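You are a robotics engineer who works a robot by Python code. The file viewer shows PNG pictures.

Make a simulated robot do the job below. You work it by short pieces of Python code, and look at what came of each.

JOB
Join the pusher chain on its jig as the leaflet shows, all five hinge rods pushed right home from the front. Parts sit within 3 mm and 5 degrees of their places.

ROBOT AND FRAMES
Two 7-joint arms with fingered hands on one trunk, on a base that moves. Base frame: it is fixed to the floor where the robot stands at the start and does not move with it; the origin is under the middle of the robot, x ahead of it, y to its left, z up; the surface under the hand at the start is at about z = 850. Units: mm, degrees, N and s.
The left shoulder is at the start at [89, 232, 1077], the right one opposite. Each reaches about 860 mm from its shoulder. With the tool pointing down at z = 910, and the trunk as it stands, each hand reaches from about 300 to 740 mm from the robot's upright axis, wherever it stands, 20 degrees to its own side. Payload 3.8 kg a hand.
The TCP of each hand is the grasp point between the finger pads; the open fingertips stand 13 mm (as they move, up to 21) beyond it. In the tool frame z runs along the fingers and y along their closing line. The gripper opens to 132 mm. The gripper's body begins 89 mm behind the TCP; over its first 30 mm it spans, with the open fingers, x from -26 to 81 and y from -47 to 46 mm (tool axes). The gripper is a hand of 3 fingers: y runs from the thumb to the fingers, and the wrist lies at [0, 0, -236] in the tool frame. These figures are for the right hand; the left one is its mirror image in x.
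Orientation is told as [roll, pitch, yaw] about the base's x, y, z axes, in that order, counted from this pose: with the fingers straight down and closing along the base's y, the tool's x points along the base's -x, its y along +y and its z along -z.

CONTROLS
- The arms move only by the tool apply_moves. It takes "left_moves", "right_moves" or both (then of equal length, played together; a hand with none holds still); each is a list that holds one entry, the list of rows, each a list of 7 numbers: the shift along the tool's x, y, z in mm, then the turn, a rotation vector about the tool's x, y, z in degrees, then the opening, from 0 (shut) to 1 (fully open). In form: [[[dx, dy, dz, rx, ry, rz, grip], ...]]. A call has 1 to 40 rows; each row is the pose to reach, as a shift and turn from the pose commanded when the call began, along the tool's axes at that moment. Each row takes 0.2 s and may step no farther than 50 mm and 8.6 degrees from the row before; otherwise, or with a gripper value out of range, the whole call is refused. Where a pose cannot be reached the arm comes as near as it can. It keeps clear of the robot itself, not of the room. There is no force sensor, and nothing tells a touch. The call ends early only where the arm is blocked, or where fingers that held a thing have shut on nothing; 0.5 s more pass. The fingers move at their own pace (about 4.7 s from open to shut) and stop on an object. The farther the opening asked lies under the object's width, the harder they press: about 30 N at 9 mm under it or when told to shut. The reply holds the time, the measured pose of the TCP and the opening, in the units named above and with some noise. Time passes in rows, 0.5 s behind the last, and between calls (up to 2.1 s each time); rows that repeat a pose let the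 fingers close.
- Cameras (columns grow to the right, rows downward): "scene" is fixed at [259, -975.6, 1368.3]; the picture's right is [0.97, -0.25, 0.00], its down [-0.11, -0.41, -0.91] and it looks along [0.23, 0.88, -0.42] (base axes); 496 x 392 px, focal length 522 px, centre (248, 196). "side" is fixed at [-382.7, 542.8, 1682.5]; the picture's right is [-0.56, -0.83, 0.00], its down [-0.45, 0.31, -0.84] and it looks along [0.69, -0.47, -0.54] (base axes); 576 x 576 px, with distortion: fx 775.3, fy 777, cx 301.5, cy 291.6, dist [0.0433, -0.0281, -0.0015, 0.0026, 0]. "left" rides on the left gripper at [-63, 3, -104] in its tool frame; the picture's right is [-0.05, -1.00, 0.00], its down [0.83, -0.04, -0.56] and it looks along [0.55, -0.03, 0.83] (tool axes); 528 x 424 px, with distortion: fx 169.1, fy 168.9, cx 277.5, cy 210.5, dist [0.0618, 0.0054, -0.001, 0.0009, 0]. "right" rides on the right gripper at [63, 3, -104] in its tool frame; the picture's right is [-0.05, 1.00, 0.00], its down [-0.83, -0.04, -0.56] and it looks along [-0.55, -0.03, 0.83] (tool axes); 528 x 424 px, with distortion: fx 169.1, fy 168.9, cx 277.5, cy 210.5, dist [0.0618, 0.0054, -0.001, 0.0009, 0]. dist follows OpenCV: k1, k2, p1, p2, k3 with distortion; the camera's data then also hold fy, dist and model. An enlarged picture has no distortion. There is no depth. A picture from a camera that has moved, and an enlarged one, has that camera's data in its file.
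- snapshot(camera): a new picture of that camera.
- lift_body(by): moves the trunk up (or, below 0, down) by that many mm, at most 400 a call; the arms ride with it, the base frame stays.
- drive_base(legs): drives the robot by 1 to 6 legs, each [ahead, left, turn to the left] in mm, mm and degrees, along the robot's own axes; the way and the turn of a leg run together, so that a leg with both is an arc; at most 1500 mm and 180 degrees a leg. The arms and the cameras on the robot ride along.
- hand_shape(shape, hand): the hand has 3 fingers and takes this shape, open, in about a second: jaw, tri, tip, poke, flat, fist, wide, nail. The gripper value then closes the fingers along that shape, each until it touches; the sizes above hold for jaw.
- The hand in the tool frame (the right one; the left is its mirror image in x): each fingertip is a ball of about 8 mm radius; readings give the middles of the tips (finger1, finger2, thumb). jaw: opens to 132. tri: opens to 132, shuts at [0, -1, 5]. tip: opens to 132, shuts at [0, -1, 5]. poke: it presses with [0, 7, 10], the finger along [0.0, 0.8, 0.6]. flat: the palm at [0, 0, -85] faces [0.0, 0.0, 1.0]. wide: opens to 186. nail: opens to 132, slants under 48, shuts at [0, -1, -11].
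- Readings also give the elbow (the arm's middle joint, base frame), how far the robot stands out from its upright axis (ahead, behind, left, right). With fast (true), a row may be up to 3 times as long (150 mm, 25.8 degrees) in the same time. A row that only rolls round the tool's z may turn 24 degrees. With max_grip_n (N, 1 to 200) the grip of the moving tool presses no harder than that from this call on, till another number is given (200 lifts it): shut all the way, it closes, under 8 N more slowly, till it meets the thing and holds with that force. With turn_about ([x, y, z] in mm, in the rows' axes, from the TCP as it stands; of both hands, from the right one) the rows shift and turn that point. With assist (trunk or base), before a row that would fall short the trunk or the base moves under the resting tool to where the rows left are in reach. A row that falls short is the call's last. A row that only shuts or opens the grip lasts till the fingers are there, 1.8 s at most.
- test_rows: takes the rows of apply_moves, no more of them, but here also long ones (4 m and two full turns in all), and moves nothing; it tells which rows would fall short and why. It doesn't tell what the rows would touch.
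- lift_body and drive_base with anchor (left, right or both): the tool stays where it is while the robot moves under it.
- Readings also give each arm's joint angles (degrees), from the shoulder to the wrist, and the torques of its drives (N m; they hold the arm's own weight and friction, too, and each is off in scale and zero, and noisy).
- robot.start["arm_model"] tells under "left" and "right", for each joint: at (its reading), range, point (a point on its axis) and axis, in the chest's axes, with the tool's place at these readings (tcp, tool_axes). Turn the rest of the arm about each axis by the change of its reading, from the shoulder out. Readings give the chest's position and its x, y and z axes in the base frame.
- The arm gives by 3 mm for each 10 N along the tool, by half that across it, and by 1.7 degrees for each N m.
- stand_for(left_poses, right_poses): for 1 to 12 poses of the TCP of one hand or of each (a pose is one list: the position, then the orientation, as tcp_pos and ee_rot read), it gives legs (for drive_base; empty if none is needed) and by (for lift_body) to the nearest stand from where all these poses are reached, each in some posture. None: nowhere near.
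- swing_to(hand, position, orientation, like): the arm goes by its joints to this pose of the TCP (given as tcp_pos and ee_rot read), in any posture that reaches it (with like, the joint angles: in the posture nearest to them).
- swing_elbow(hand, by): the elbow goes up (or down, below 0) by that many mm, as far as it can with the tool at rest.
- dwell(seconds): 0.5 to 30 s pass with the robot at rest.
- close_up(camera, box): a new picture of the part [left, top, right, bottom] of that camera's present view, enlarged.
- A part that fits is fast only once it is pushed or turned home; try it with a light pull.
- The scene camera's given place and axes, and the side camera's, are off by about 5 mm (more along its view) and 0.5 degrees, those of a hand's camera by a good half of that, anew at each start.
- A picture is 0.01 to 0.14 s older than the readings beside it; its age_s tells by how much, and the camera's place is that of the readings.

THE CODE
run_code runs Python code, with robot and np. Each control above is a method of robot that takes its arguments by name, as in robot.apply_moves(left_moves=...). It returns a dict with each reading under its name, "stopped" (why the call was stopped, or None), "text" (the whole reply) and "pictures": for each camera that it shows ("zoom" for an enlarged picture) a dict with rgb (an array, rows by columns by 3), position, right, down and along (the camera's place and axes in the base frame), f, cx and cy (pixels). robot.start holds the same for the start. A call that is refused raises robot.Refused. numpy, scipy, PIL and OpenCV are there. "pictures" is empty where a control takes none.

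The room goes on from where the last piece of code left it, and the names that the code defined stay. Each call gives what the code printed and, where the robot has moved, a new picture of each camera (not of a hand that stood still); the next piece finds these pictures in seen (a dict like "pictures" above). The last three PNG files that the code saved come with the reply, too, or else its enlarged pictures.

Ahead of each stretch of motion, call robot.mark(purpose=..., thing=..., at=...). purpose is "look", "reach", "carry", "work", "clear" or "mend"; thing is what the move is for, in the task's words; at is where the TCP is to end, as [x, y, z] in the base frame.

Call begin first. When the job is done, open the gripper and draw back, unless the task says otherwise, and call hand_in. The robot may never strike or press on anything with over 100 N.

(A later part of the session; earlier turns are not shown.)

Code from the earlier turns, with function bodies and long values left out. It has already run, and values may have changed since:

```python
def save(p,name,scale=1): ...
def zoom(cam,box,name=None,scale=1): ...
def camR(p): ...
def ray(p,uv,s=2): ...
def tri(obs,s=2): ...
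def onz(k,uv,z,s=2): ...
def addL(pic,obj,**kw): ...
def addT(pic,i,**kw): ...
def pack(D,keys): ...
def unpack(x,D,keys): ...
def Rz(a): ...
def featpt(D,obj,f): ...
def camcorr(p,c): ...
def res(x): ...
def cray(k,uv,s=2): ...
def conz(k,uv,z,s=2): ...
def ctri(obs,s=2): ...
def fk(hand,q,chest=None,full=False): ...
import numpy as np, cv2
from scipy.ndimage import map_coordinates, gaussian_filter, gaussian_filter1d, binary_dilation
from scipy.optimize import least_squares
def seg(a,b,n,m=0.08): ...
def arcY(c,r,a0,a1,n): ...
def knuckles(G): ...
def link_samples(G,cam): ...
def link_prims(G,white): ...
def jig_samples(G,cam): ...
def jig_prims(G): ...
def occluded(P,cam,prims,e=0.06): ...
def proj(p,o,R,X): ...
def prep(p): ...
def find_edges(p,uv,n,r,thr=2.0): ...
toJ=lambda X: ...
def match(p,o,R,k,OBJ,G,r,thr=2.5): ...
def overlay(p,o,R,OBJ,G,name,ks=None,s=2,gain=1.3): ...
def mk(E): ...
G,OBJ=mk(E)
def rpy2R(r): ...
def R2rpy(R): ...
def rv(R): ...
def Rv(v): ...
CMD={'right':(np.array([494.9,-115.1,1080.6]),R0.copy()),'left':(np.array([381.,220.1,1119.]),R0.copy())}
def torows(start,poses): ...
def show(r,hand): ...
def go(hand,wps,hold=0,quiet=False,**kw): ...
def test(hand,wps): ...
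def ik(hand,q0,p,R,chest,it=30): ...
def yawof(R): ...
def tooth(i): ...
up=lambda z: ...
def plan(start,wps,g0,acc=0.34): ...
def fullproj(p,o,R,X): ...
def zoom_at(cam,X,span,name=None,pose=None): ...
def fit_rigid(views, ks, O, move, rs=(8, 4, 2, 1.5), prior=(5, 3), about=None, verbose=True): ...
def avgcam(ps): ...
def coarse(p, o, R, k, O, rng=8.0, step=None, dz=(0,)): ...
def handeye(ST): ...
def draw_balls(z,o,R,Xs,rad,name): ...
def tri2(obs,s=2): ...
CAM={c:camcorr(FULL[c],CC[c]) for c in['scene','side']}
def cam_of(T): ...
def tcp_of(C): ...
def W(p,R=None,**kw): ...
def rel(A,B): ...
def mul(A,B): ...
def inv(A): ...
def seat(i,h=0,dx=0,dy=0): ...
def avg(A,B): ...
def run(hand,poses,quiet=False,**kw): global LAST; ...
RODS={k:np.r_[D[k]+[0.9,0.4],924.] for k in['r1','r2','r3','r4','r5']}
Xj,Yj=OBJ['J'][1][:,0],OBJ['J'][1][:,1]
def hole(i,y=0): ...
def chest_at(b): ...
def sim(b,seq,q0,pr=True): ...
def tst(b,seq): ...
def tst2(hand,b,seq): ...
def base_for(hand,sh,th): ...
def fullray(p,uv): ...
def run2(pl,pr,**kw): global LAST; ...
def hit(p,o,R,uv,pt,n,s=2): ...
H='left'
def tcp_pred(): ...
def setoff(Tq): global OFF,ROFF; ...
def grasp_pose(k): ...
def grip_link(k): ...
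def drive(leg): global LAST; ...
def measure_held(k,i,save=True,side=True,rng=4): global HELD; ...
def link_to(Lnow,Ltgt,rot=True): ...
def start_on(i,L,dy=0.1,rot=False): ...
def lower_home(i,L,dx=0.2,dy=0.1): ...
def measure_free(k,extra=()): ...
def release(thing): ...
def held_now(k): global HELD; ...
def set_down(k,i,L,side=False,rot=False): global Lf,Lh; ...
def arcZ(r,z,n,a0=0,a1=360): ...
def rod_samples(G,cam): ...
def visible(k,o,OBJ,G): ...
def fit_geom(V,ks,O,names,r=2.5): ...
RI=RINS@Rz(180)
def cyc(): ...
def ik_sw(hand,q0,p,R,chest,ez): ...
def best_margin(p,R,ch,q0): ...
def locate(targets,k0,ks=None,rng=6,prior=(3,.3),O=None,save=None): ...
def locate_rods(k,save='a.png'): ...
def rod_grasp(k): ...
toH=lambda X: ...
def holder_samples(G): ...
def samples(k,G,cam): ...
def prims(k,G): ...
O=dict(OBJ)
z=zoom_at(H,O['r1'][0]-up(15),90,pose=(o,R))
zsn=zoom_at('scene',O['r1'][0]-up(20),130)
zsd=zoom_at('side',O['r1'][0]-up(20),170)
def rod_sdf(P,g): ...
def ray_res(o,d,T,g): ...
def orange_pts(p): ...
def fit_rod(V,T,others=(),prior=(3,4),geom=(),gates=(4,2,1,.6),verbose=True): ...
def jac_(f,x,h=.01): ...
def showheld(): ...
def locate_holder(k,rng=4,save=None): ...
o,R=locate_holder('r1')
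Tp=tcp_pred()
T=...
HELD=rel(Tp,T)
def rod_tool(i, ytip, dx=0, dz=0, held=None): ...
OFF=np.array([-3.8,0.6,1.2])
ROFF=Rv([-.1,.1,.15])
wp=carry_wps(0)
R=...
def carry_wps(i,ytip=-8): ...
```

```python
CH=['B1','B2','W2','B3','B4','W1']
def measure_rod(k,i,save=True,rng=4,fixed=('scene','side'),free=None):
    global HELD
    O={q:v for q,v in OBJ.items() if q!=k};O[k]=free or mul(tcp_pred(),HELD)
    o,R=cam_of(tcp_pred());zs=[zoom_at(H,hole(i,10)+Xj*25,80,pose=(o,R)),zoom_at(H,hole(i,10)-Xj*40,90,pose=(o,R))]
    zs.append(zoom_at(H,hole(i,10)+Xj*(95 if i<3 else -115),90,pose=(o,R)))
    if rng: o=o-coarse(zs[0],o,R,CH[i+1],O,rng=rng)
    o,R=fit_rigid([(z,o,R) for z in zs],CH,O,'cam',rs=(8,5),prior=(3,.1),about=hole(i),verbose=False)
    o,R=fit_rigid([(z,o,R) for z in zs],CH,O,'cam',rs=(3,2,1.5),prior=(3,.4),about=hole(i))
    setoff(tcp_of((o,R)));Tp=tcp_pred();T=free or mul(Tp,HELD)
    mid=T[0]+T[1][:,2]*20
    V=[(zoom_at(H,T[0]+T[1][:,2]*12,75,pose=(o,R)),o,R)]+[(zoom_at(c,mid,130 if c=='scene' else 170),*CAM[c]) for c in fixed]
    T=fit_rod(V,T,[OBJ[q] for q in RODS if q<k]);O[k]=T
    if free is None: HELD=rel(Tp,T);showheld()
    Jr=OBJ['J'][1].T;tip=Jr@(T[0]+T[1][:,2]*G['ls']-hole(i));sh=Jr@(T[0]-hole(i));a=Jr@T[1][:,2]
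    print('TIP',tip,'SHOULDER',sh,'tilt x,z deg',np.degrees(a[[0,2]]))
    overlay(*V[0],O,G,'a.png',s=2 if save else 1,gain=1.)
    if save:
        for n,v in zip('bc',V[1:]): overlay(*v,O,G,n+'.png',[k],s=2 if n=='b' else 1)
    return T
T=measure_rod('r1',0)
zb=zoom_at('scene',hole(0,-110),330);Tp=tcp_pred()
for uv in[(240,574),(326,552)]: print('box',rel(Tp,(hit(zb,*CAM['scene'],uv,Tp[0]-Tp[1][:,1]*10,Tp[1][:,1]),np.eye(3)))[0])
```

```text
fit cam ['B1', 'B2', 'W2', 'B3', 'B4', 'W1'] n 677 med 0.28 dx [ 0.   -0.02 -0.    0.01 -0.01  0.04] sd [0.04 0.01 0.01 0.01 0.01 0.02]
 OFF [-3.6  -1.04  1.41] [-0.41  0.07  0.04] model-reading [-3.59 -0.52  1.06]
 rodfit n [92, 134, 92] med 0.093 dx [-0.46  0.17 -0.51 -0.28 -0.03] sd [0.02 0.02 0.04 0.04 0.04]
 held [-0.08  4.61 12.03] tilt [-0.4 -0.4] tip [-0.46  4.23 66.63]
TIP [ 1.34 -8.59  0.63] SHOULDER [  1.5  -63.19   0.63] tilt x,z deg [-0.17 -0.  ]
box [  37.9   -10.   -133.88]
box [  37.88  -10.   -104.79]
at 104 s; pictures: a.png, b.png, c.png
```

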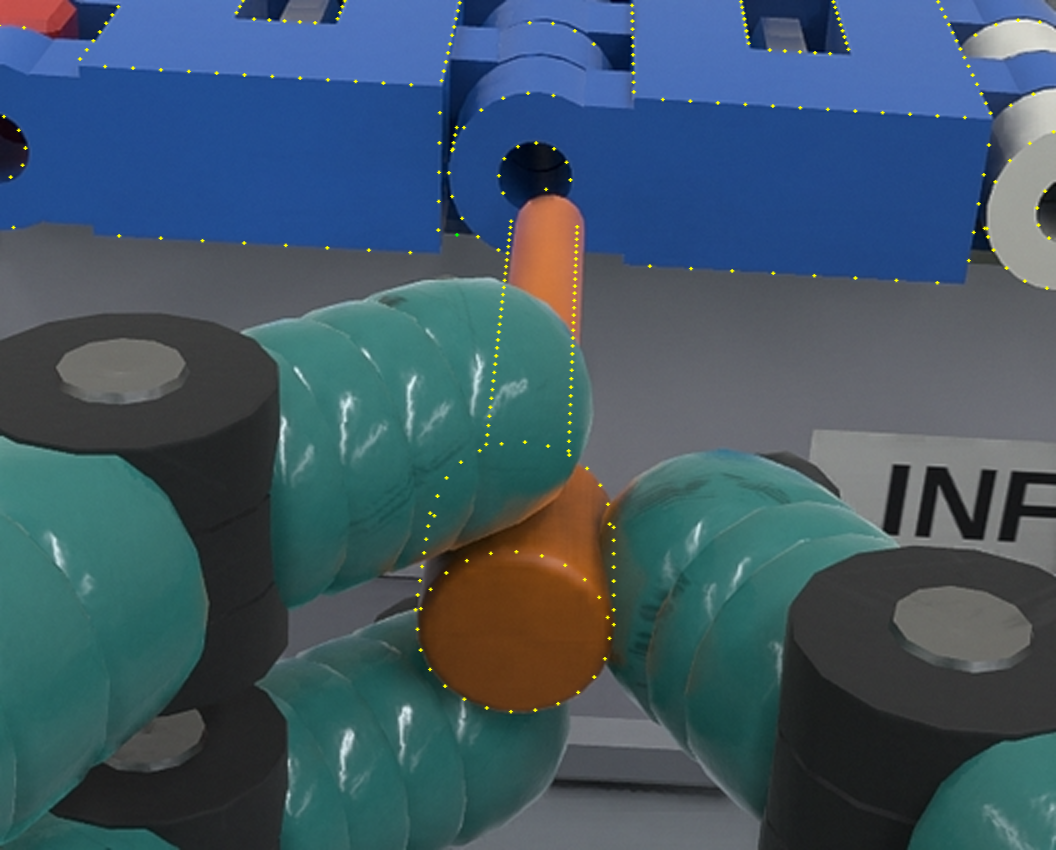

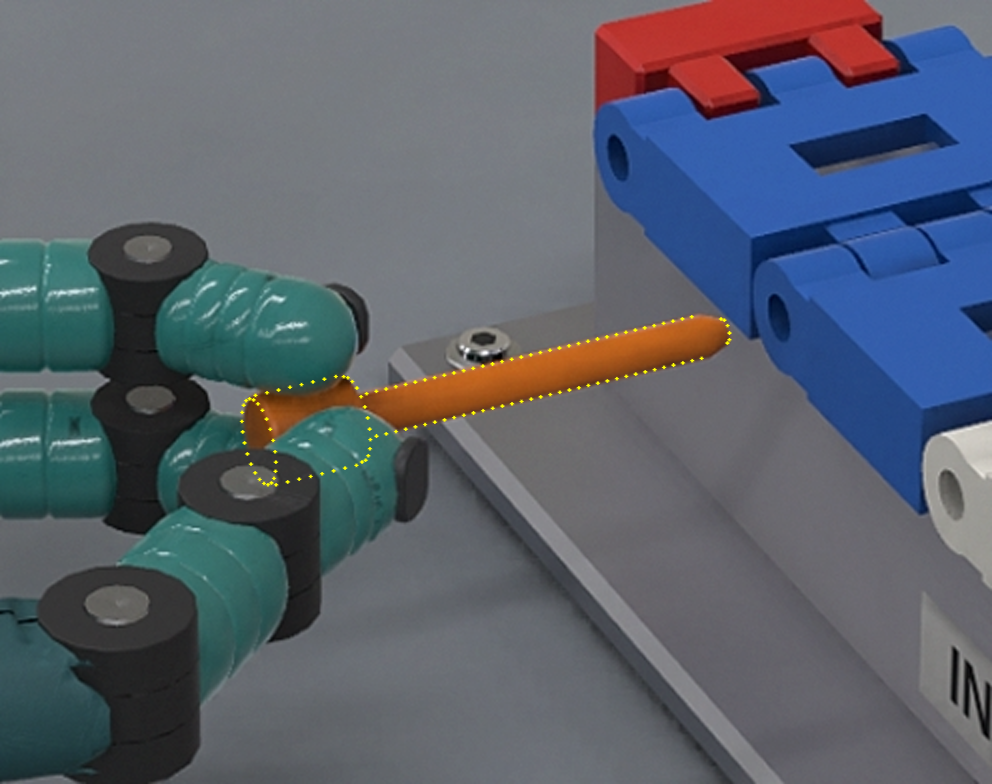

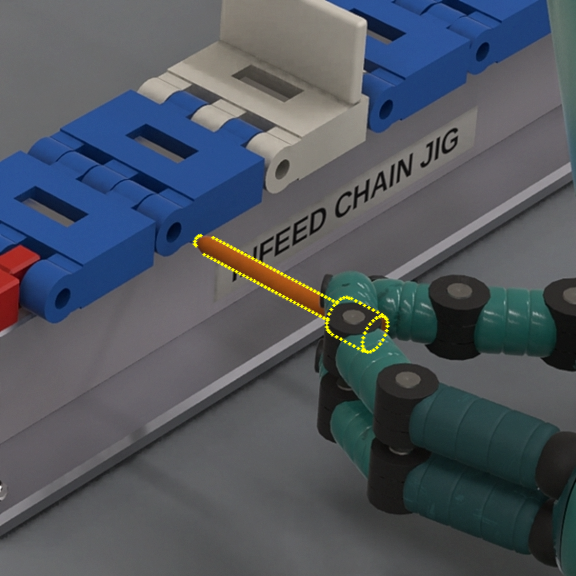

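```python
def tip_to(T,i,y,dx=0,dz=0): return CMD[H][0]+hole(i,y)+Xj*dx+up(dz)-(T[0]+T[1][:,2]*G['ls'])
def sh_to(T,i,y,dx=0,dz=0): return CMD[H][0]+hole(i,y)+Xj*dx+up(dz)-T[0]
robot.mark(purpose='work',thing='first hinge rod',at=hole(0,-16).tolist())
r=go(H,[dict(p=tip_to(T,0,-2.5,-.1),v=3),dict(p=tip_to(T,0,5,-.1),v=2.5)])
T=measure_rod('r1',0,rng=3)
```

```text
t 105.1 stopped None
 cmd [ 437.84 -229.43  907.22] [ 17.44 -89.73  -6.98]
  tcp_pos [435.8, -229.8, 907.1]
  ee_rot [-21.2, -89.5, 31.7]
  opening 0.4
  fingertips [[-12.0, 8.7, 4.8], [12.1, 8.0, 5.5], [0.1, -8.6, 3.4]]
  joint angles [144.1, 11.4, -134.4, 112.1, -132.0, 106.4, 72.2]
  joint torques [13.23, 4.32, 2.01, -0.84, -0.24, 1.03, -0.05]
  elbow [251.0, -150.6, 1181.6]
  chest [-90.0, -209.6, 1063.8] base [-132.3, -204.0, -8.7]
 fit cam ['B1', 'B2', 'W2', 'B3', 'B4', 'W1'] n 644 med 0.27 dx [-0.02 -0.03  0.01  0.01 -0.01  0.05] sd [0.04 0.01 0.02 0.01 0.02 0.02]
 OFF [-3.71 -0.3   1.08] [-0.4   0.17 -0.01] model-reading [-1.66  0.07  1.2 ]
 rodfit n [83, 120, 82] med 0.115 dx [ 0.34 -0.29  0.46  0.89 -0.26] sd [0.03 0.02 0.04 0.05 0.05]
 held [ 0.26  4.31 12.49] tilt [-0.66 -1.29] tip [-0.37  3.09 67.08]
TIP [ 0.35  5.48 -0.53] SHOULDER [ -0.38 -49.11  -0.69] tilt x,z deg [0.77 0.17]
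at 105 s; pictures: scene, left, side, a.png, b.png, c.png
```

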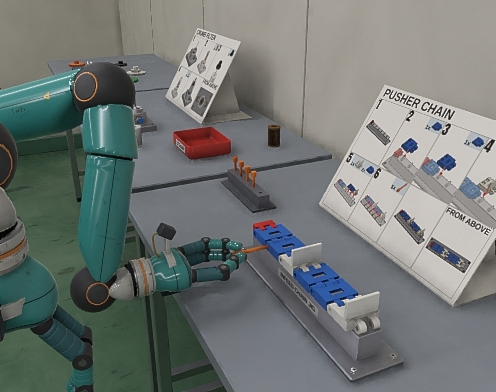

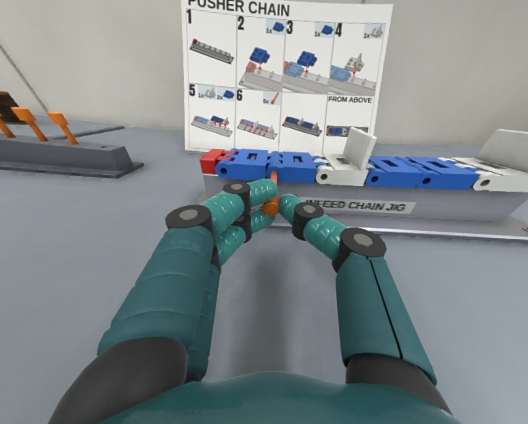

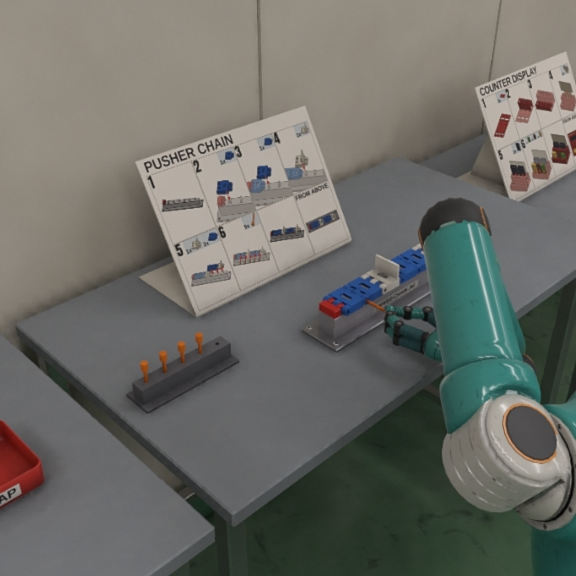

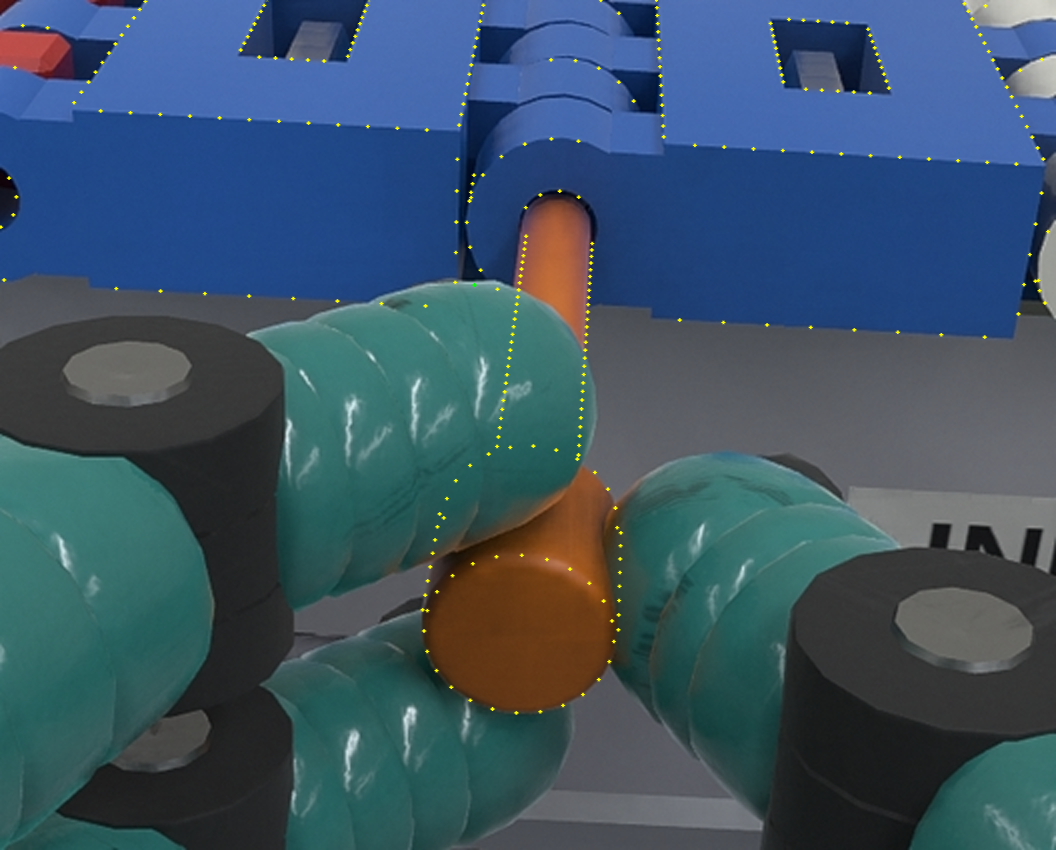

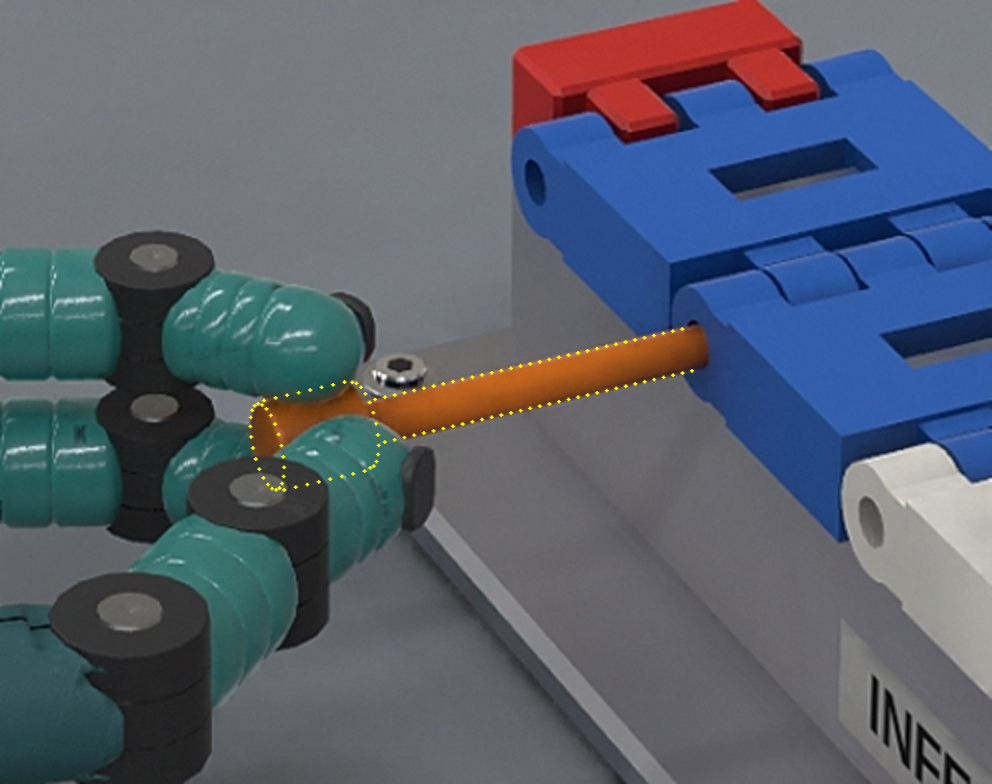

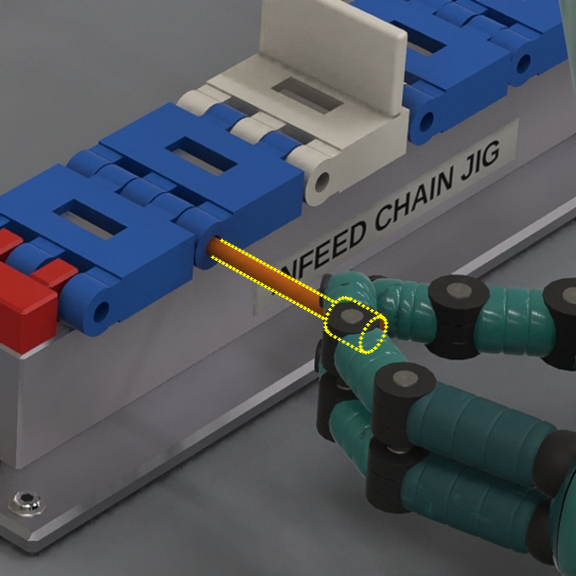

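```python
r=go(H,[dict(p=sh_to(T,0,-44,0,-.3),v=4,b=2),dict(p=sh_to(T,0,-27,0,-.3),v=5)])
T=measure_rod('r1',0,save=False,rng=3)
```

```text
t 106.7 stopped None
 cmd [ 459.69 -225.99  907.61] [ 17.44 -89.73  -6.98]
  tcp_pos [458.2, -226.7, 907.0]
  ee_rot [-23.1, -89.5, 33.5]
  opening 0.4
  fingertips [[-12.0, 8.7, 4.8], [12.1, 8.0, 5.5], [0.1, -8.6, 3.4]]
  joint angles [143.8, 12.7, -136.1, 109.7, -134.1, 103.5, 70.7]
  joint torques [13.51, 4.04, 2.42, -1.69, -0.31, 0.81, -0.09]
  elbow [255.1, -142.8, 1180.0]
  chest [-90.0, -209.5, 1063.8] base [-132.3, -204.0, -8.7]
 fit cam ['B1', 'B2', 'W2', 'B3', 'B4', 'W1'] n 639 med 0.32 dx [-0.02 -0.03 -0.    0.01 -0.02  0.04] sd [0.04 0.02 0.02 0.01 0.02 0.02]
 OFF [-4.38 -0.75  0.63] [-0.4   0.1   0.03] model-reading [-2.88 -0.04  1.24]
 rodfit n [70, 74, 44] med 0.095 dx [ 0.08  0.16  0.23 -0.61 -0.62] sd [0.03 0.02 0.07 0.09 0.11]
 held [ 0.34  4.47 12.73] tilt [-1.29 -0.68] tip [-0.89  3.82 67.31]
TIP [ 0.27 27.09  0.  ] SHOULDER [  0.16 -27.5   -0.81] tilt x,z deg [0.12 0.86]
at 107 s; pictures: scene, left, side, a.png
```

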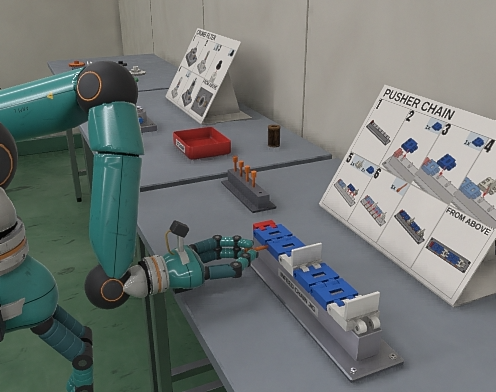

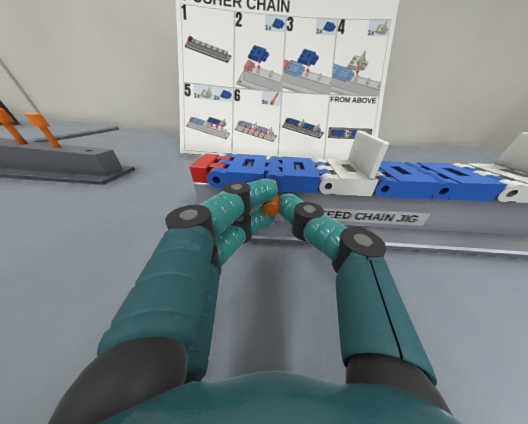

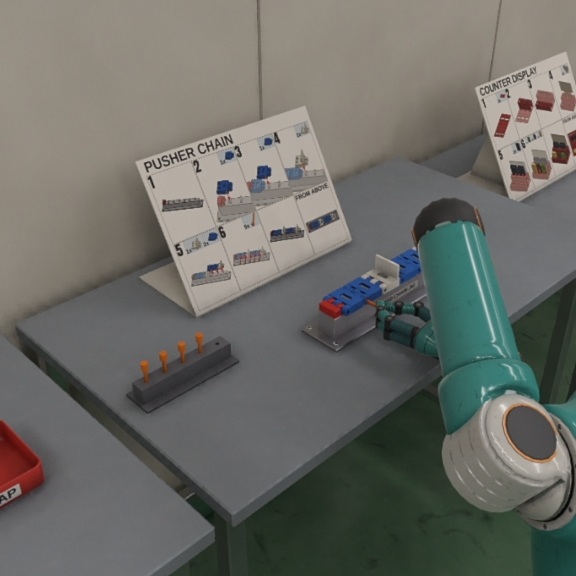

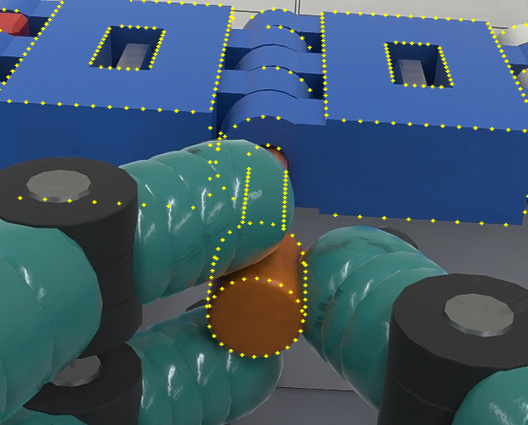

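```python
r=go(H,[dict(p=sh_to(T,0,-22,0,-.3),v=4,b=2),dict(p=sh_to(T,0,-3,0,-.3),v=5)])
T=measure_rod('r1',0,rng=3)
```

```text
t 108.3 stopped None
 cmd [ 483.8  -221.6   908.12] [ 17.44 -89.73  -6.98]
  tcp_pos [480.9, -221.3, 908.3]
  ee_rot [-22.5, -89.5, 33.1]
  opening 0.4
  fingertips [[-12.0, 8.7, 4.8], [12.1, 8.0, 5.5], [0.1, -8.6, 3.4]]
  joint angles [143.4, 14.3, -137.9, 107.2, -136.3, 100.3, 69.2]
  joint torques [14.92, 3.99, 2.25, -2.22, -0.31, 0.84, -0.1]
  elbow [258.7, -136.2, 1180.2]
  chest [-89.9, -209.5, 1063.8] base [-132.2, -204.0, -8.7]
 fit cam ['B1', 'B2', 'W2', 'B3', 'B4', 'W1'] n 602 med 0.33 dx [ 0.02  0.01 -0.01 -0.   -0.02  0.  ] sd [0.03 0.02 0.02 0.01 0.02 0.02]
 OFF [-5.35 -0.24  1.17] [-0.4   0.16  0.  ] model-reading [-2.45 -0.54  0.99]
 rodfit n [66, 15, 6] med 0.075 dx [-0.02  0.18 -0.24 -0.75  1.28] sd [0.06 0.07 0.06 0.39 0.36]
 held [ 0.32  4.65 12.49] tilt [-0.01  0.08] tip [ 0.31  4.73 67.09]
TIP [-1.42 50.49 -0.21] SHOULDER [-0.85 -4.11  0.25] tilt x,z deg [-0.6  -0.48]
at 108 s; pictures: scene, left, side, a.png, b.png, c.png
```

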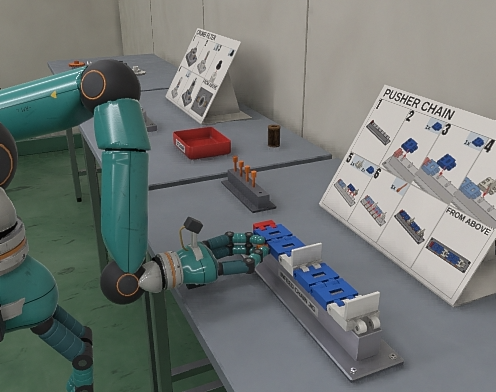

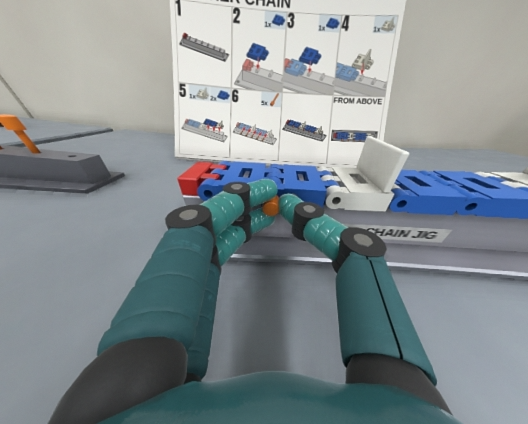

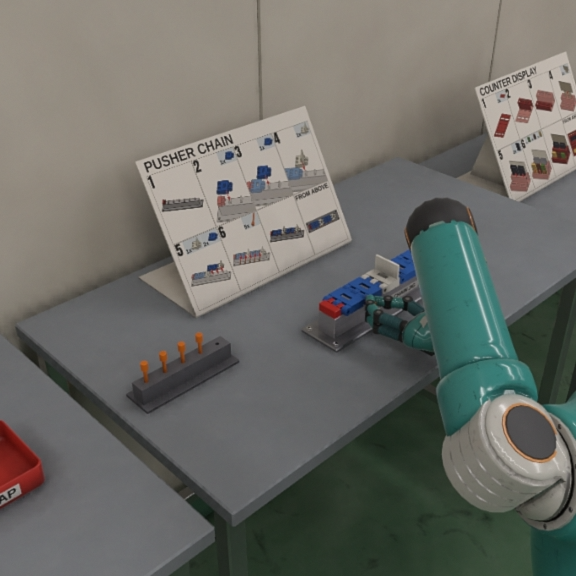

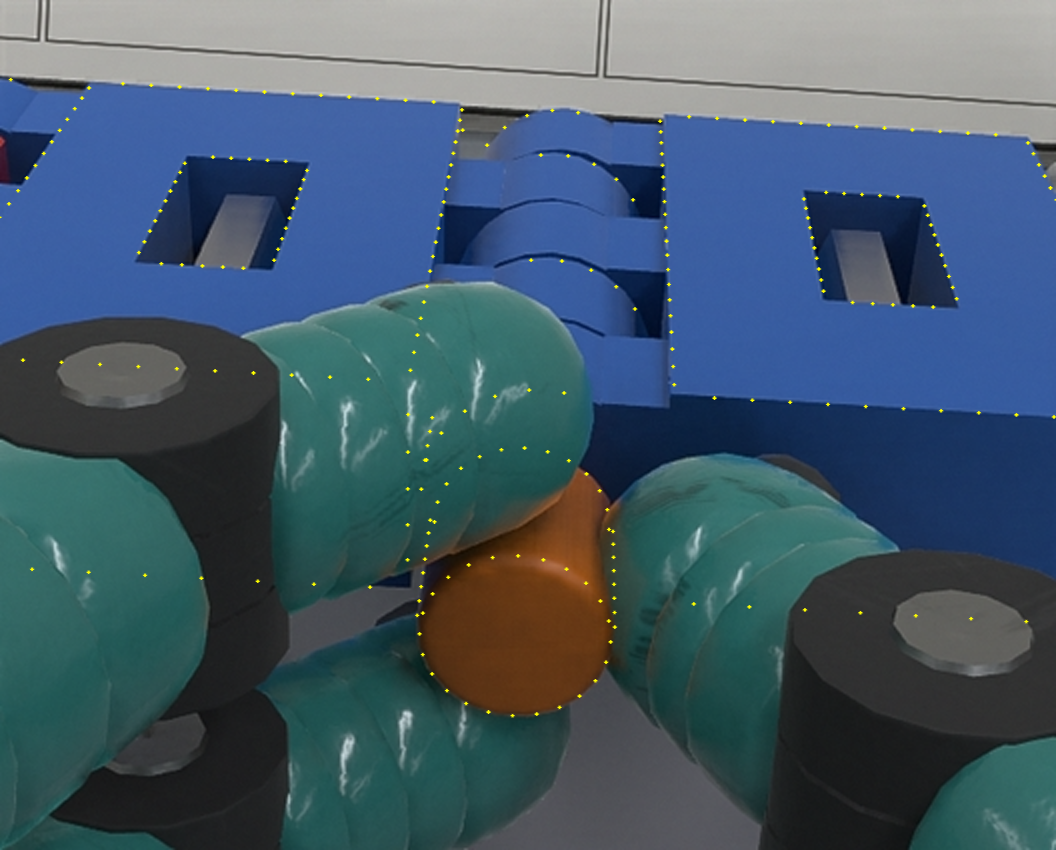

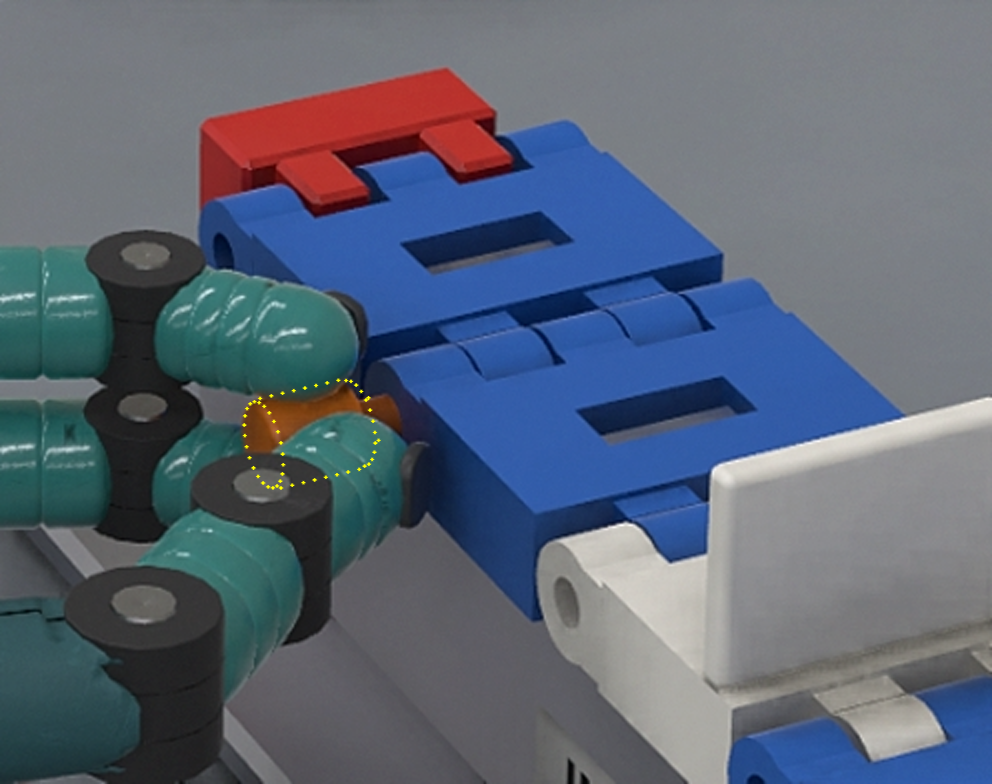

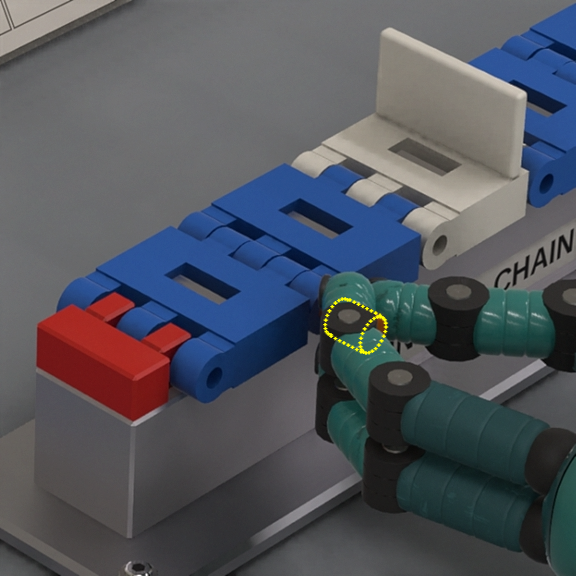

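```python
OBJ['r1']=(hole(0,-4.1),RI.copy())
THY=-17.3
def thumb_at(i,y): # command position that puts the thumb's front (tool z=14) at depth y on the hole's axis
    R=ROFF@CMD[H][1];return hole(i,y)-R@np.array([0,THY,14.])-OFF
p0,Rc=CMD[H];g=16/132
ps=[(p0,Rc,g)]+plan((p0,Rc),[dict(p=p0-Yj*22,v=12,b=4),dict(p=thumb_at(0,-22),v=12)],g)
r=run(H,ps)
T=measure_rod('r1',0,rng=3,free=OBJ['r1'])
```

```text
t 110.5 stopped None
 cmd [ 460.85 -204.21  907.45] [ 17.44 -89.73  -6.98]
  tcp_pos [459.9, -203.3, 908.3]
  ee_rot [-21.9, -89.5, 32.5]
  opening 17.7
  fingertips [[-11.9, 16.5, 4.4], [11.9, 17.3, 5.7], [-0.2, -17.6, 4.1]]
  joint angles [143.7, 15.2, -137.9, 113.3, -136.1, 104.1, 72.8]
  joint torques [13.54, 3.91, 2.49, -2.08, -0.23, 0.92, -0.11]
  elbow [260.9, -131.3, 1181.4]
  chest [-90.0, -209.6, 1063.8] base [-132.3, -204.0, -8.7]
 fit cam ['B1', 'B2', 'W2', 'B3', 'B4', 'W1'] n 642 med 0.27 dx [ 0.07  0.05 -0.02 -0.02 -0.02 -0.05] sd [0.05 0.02 0.02 0.01 0.02 0.03]
 OFF [-4.06  0.2   0.59] [-0.39  0.1  -0.  ] model-reading [-3.11 -0.71 -0.25]
 rodfit n [48, 53, 41] med 0.054 dx [ 0.39  0.51 -0.84  0.84 -0.5 ] sd [0.03 0.03 0.05 0.3  0.25]
TIP [ 0.29 49.65  0.08] SHOULDER [-0.51 -4.94 -0.39] tilt x,z deg [0.84 0.5 ]
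at 111 s; pictures: scene, left, side, a.png, b.png, c.png
```

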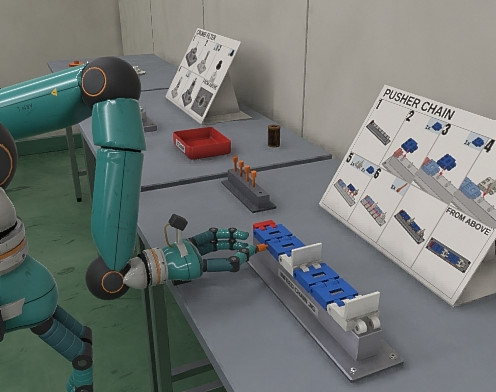

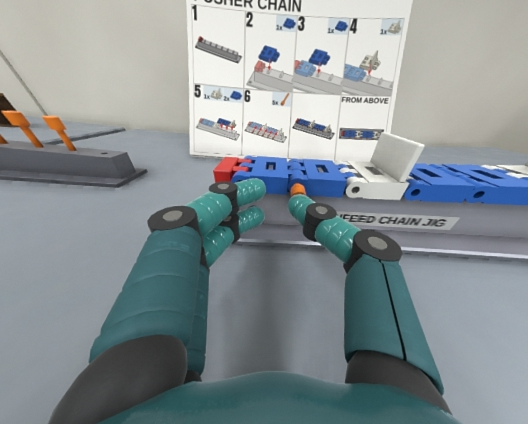

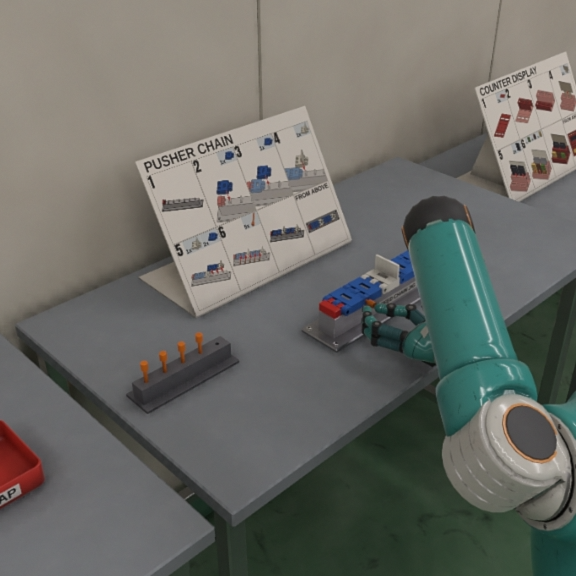

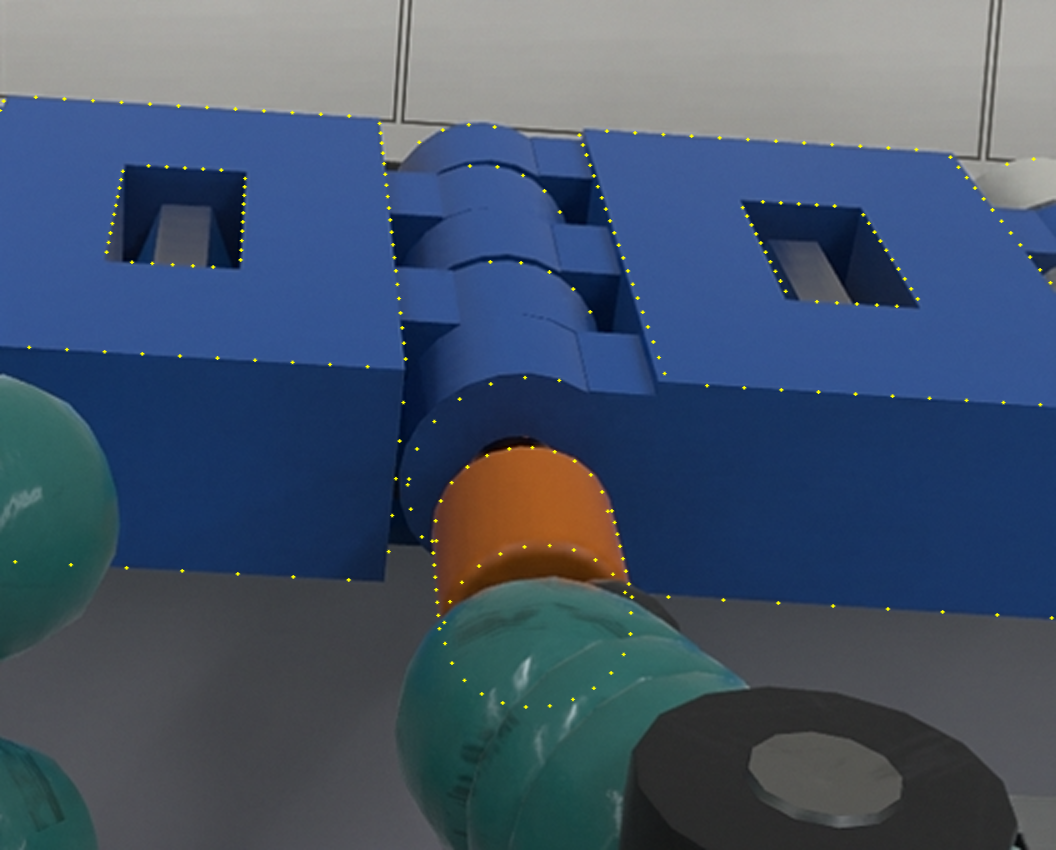

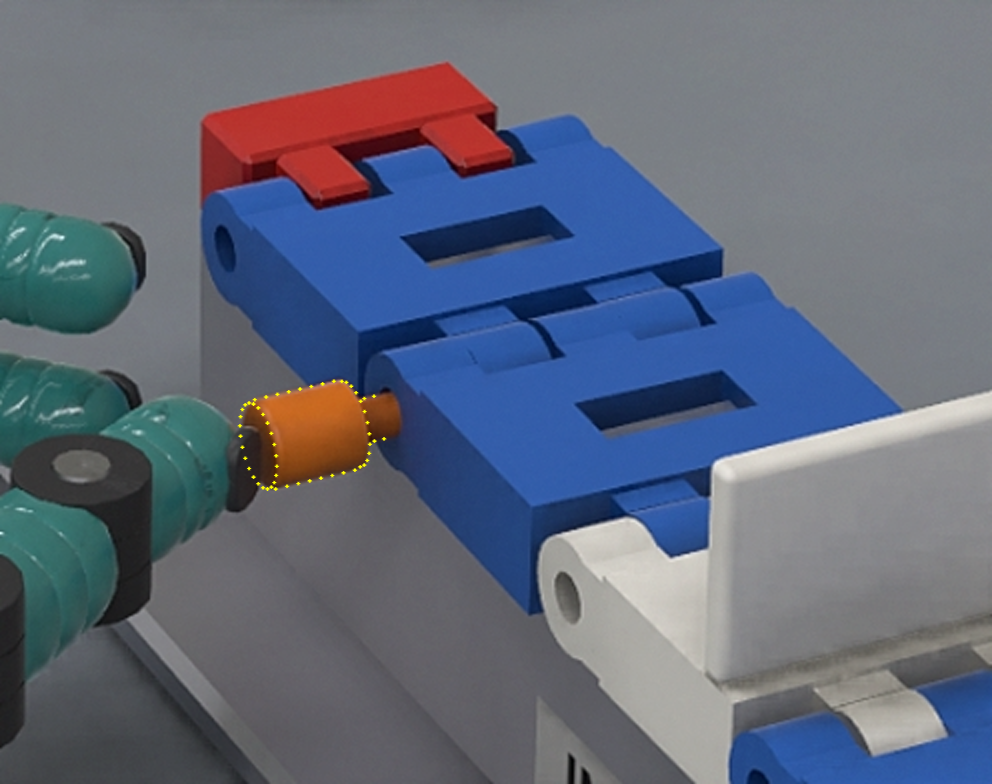

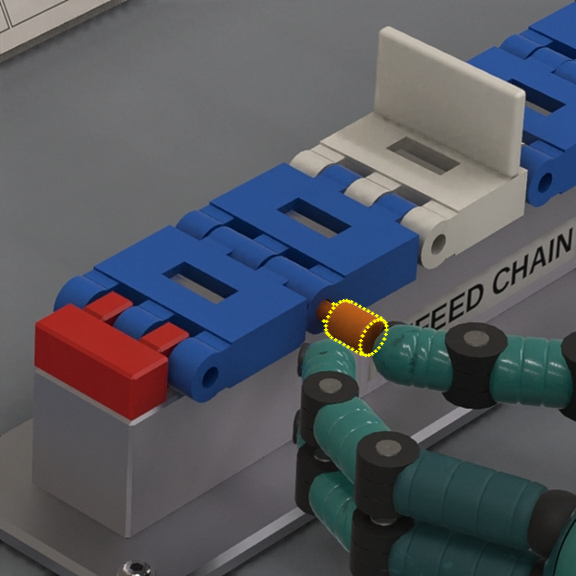

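```python
OBJ['r1']=T;THY=-18.3
r=go(H,[dict(p=thumb_at(0,-19.5),v=2.5,b=1),dict(p=thumb_at(0,-8),v=2.5)],hold=1)
T=measure_rod('r1',0,rng=6,free=(hole(0,-0.5),RI.copy()))
```

```text
t 112.0 stopped None
 cmd [ 473.17 -201.25  908.02] [ 17.44 -89.73  -6.98]
  tcp_pos [467.4, -202.5, 907.2]
  ee_rot [-24.2, -89.4, 34.5]
  opening 18.1
  fingertips [[-11.9, 16.5, 4.4], [11.9, 17.3, 5.7], [-0.2, -16.2, 3.4]]
  joint angles [143.6, 15.8, -138.7, 112.4, -137.2, 102.8, 72.3]
  joint torques [14.55, 5.27, 0.54, -2.19, -0.01, 0.78, -0.07]
  elbow [260.5, -129.3, 1181.7]
  chest [-90.1, -210.9, 1063.9] base [-132.3, -204.1, -8.7]
 fit cam ['B1', 'B2', 'W2', 'B3', 'B4', 'W1'] n 674 med 0.26 dx [ 0.05  0.01 -0.02  0.   -0.04 -0.  ] sd [0.05 0.02 0.02 0.01 0.02 0.02]
 OFF [-7.98 -1.66  0.06] [-0.44  0.1  -0.25] model-reading [-2.21 -0.41  0.88]
 rodfit n [37, 39, 30] med 0.044 dx [ 0.21  0.73  1.79  2.78 -1.21] sd [0.04 0.04 0.04 0.35 0.32]
TIP [ 1.92 55.81  0.94] SHOULDER [-0.73  1.29 -0.21] tilt x,z deg [2.78 1.21]
at 112 s; pictures: scene, left, side, a.png, b.png, c.png
```

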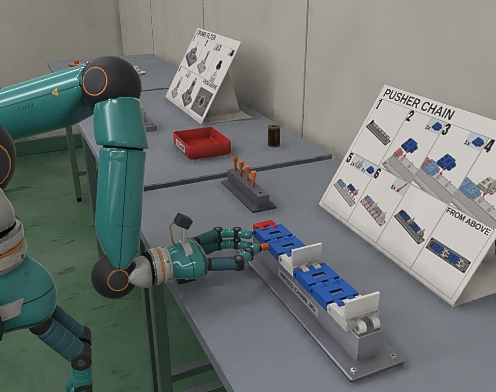

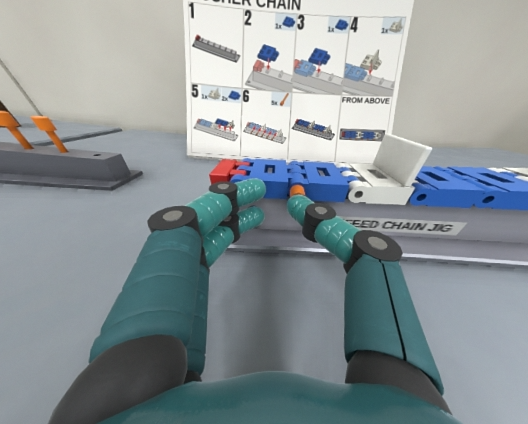

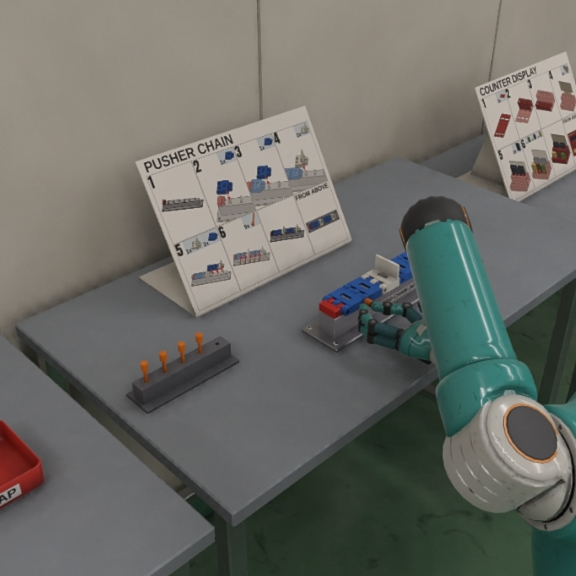

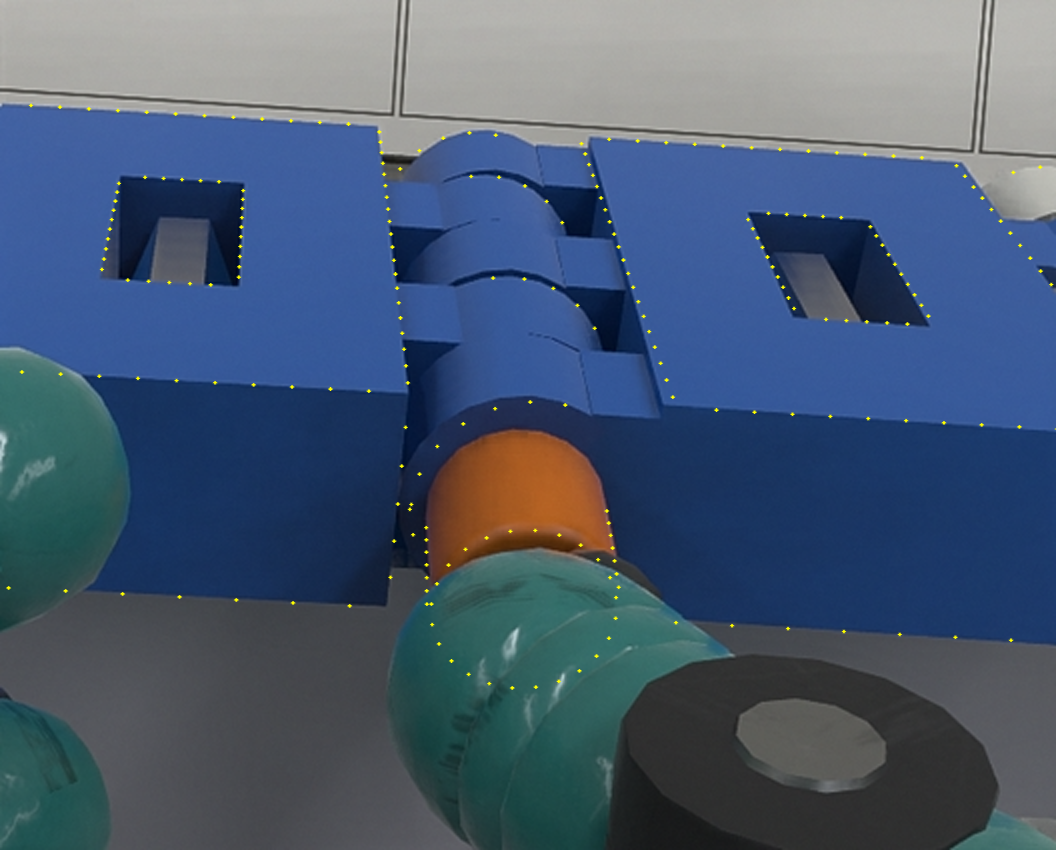

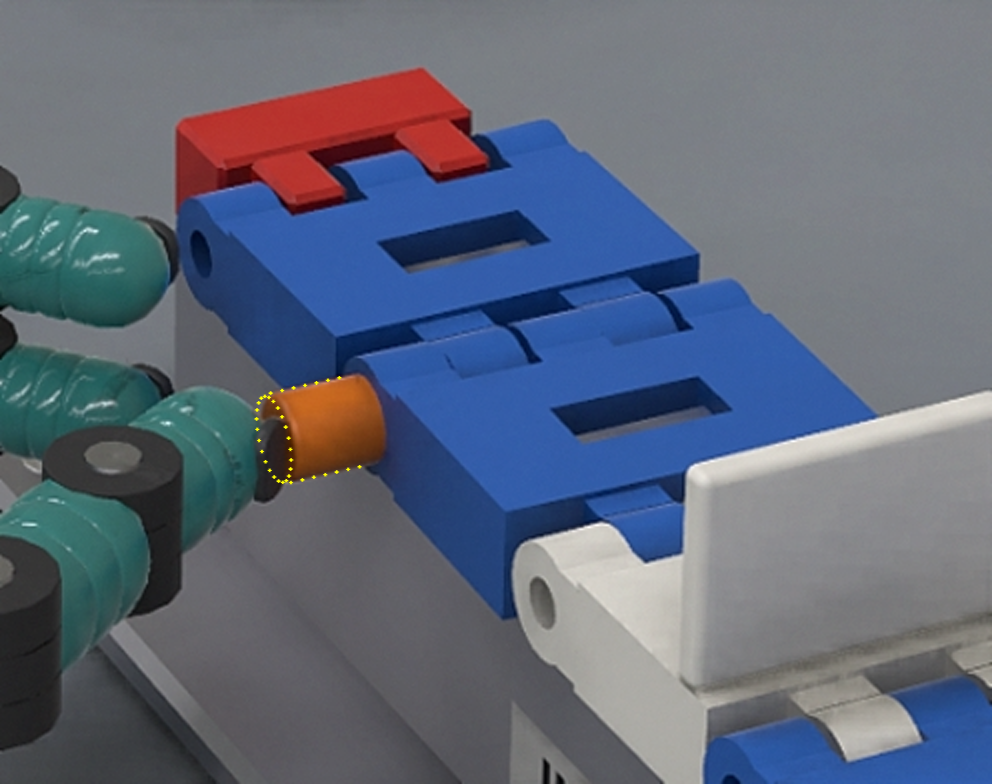

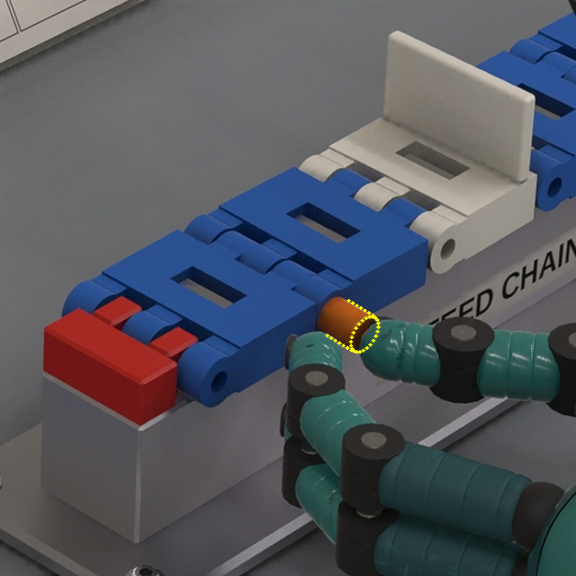

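```python
OFF=np.array([-4.4,-0.1,0.7]);ROFF=Rv([-.4,.12,0])
def head_at(i,y,z=15.5): R=ROFF@CMD[H][1];return hole(i,y)-R@np.array([0,4.2,z])-OFF
r=go(H,[dict(p=thumb_at(0,-17.5),v=8,b=2),dict(p=head_at(0,-16),v=12,b=2),dict(p=head_at(0,0),v=6)],quiet=True)
T=measure_rod('r1',0,rng=3,free=(hole(0,0.3),RI.copy()));print(rel(tcp_pred(),T)[0])
```

```text
fit cam ['B1', 'B2', 'W2', 'B3', 'B4', 'W1'] n 573 med 0.27 dx [ 0.02  0.02  0.   -0.01 -0.   -0.02] sd [0.04 0.02 0.02 0.01 0.02 0.02]
 OFF [-3.58  1.11 -0.36] [-0.44  0.03  0.  ] model-reading [-1.98 -0.16  0.87]
 rodfit n [79, 31, 18] med 0.052 dx [0.57 0.74 1.66 0.22 0.85] sd [0.07 0.05 0.03 0.3  0.43]
TIP [-0.53 56.55 -1.38] SHOULDER [-0.74  1.96 -0.57] tilt x,z deg [ 0.22 -0.85]
[-0.48  3.87 16.43]
at 114 s; pictures: scene, left, side, a.png, b.png, c.png
```

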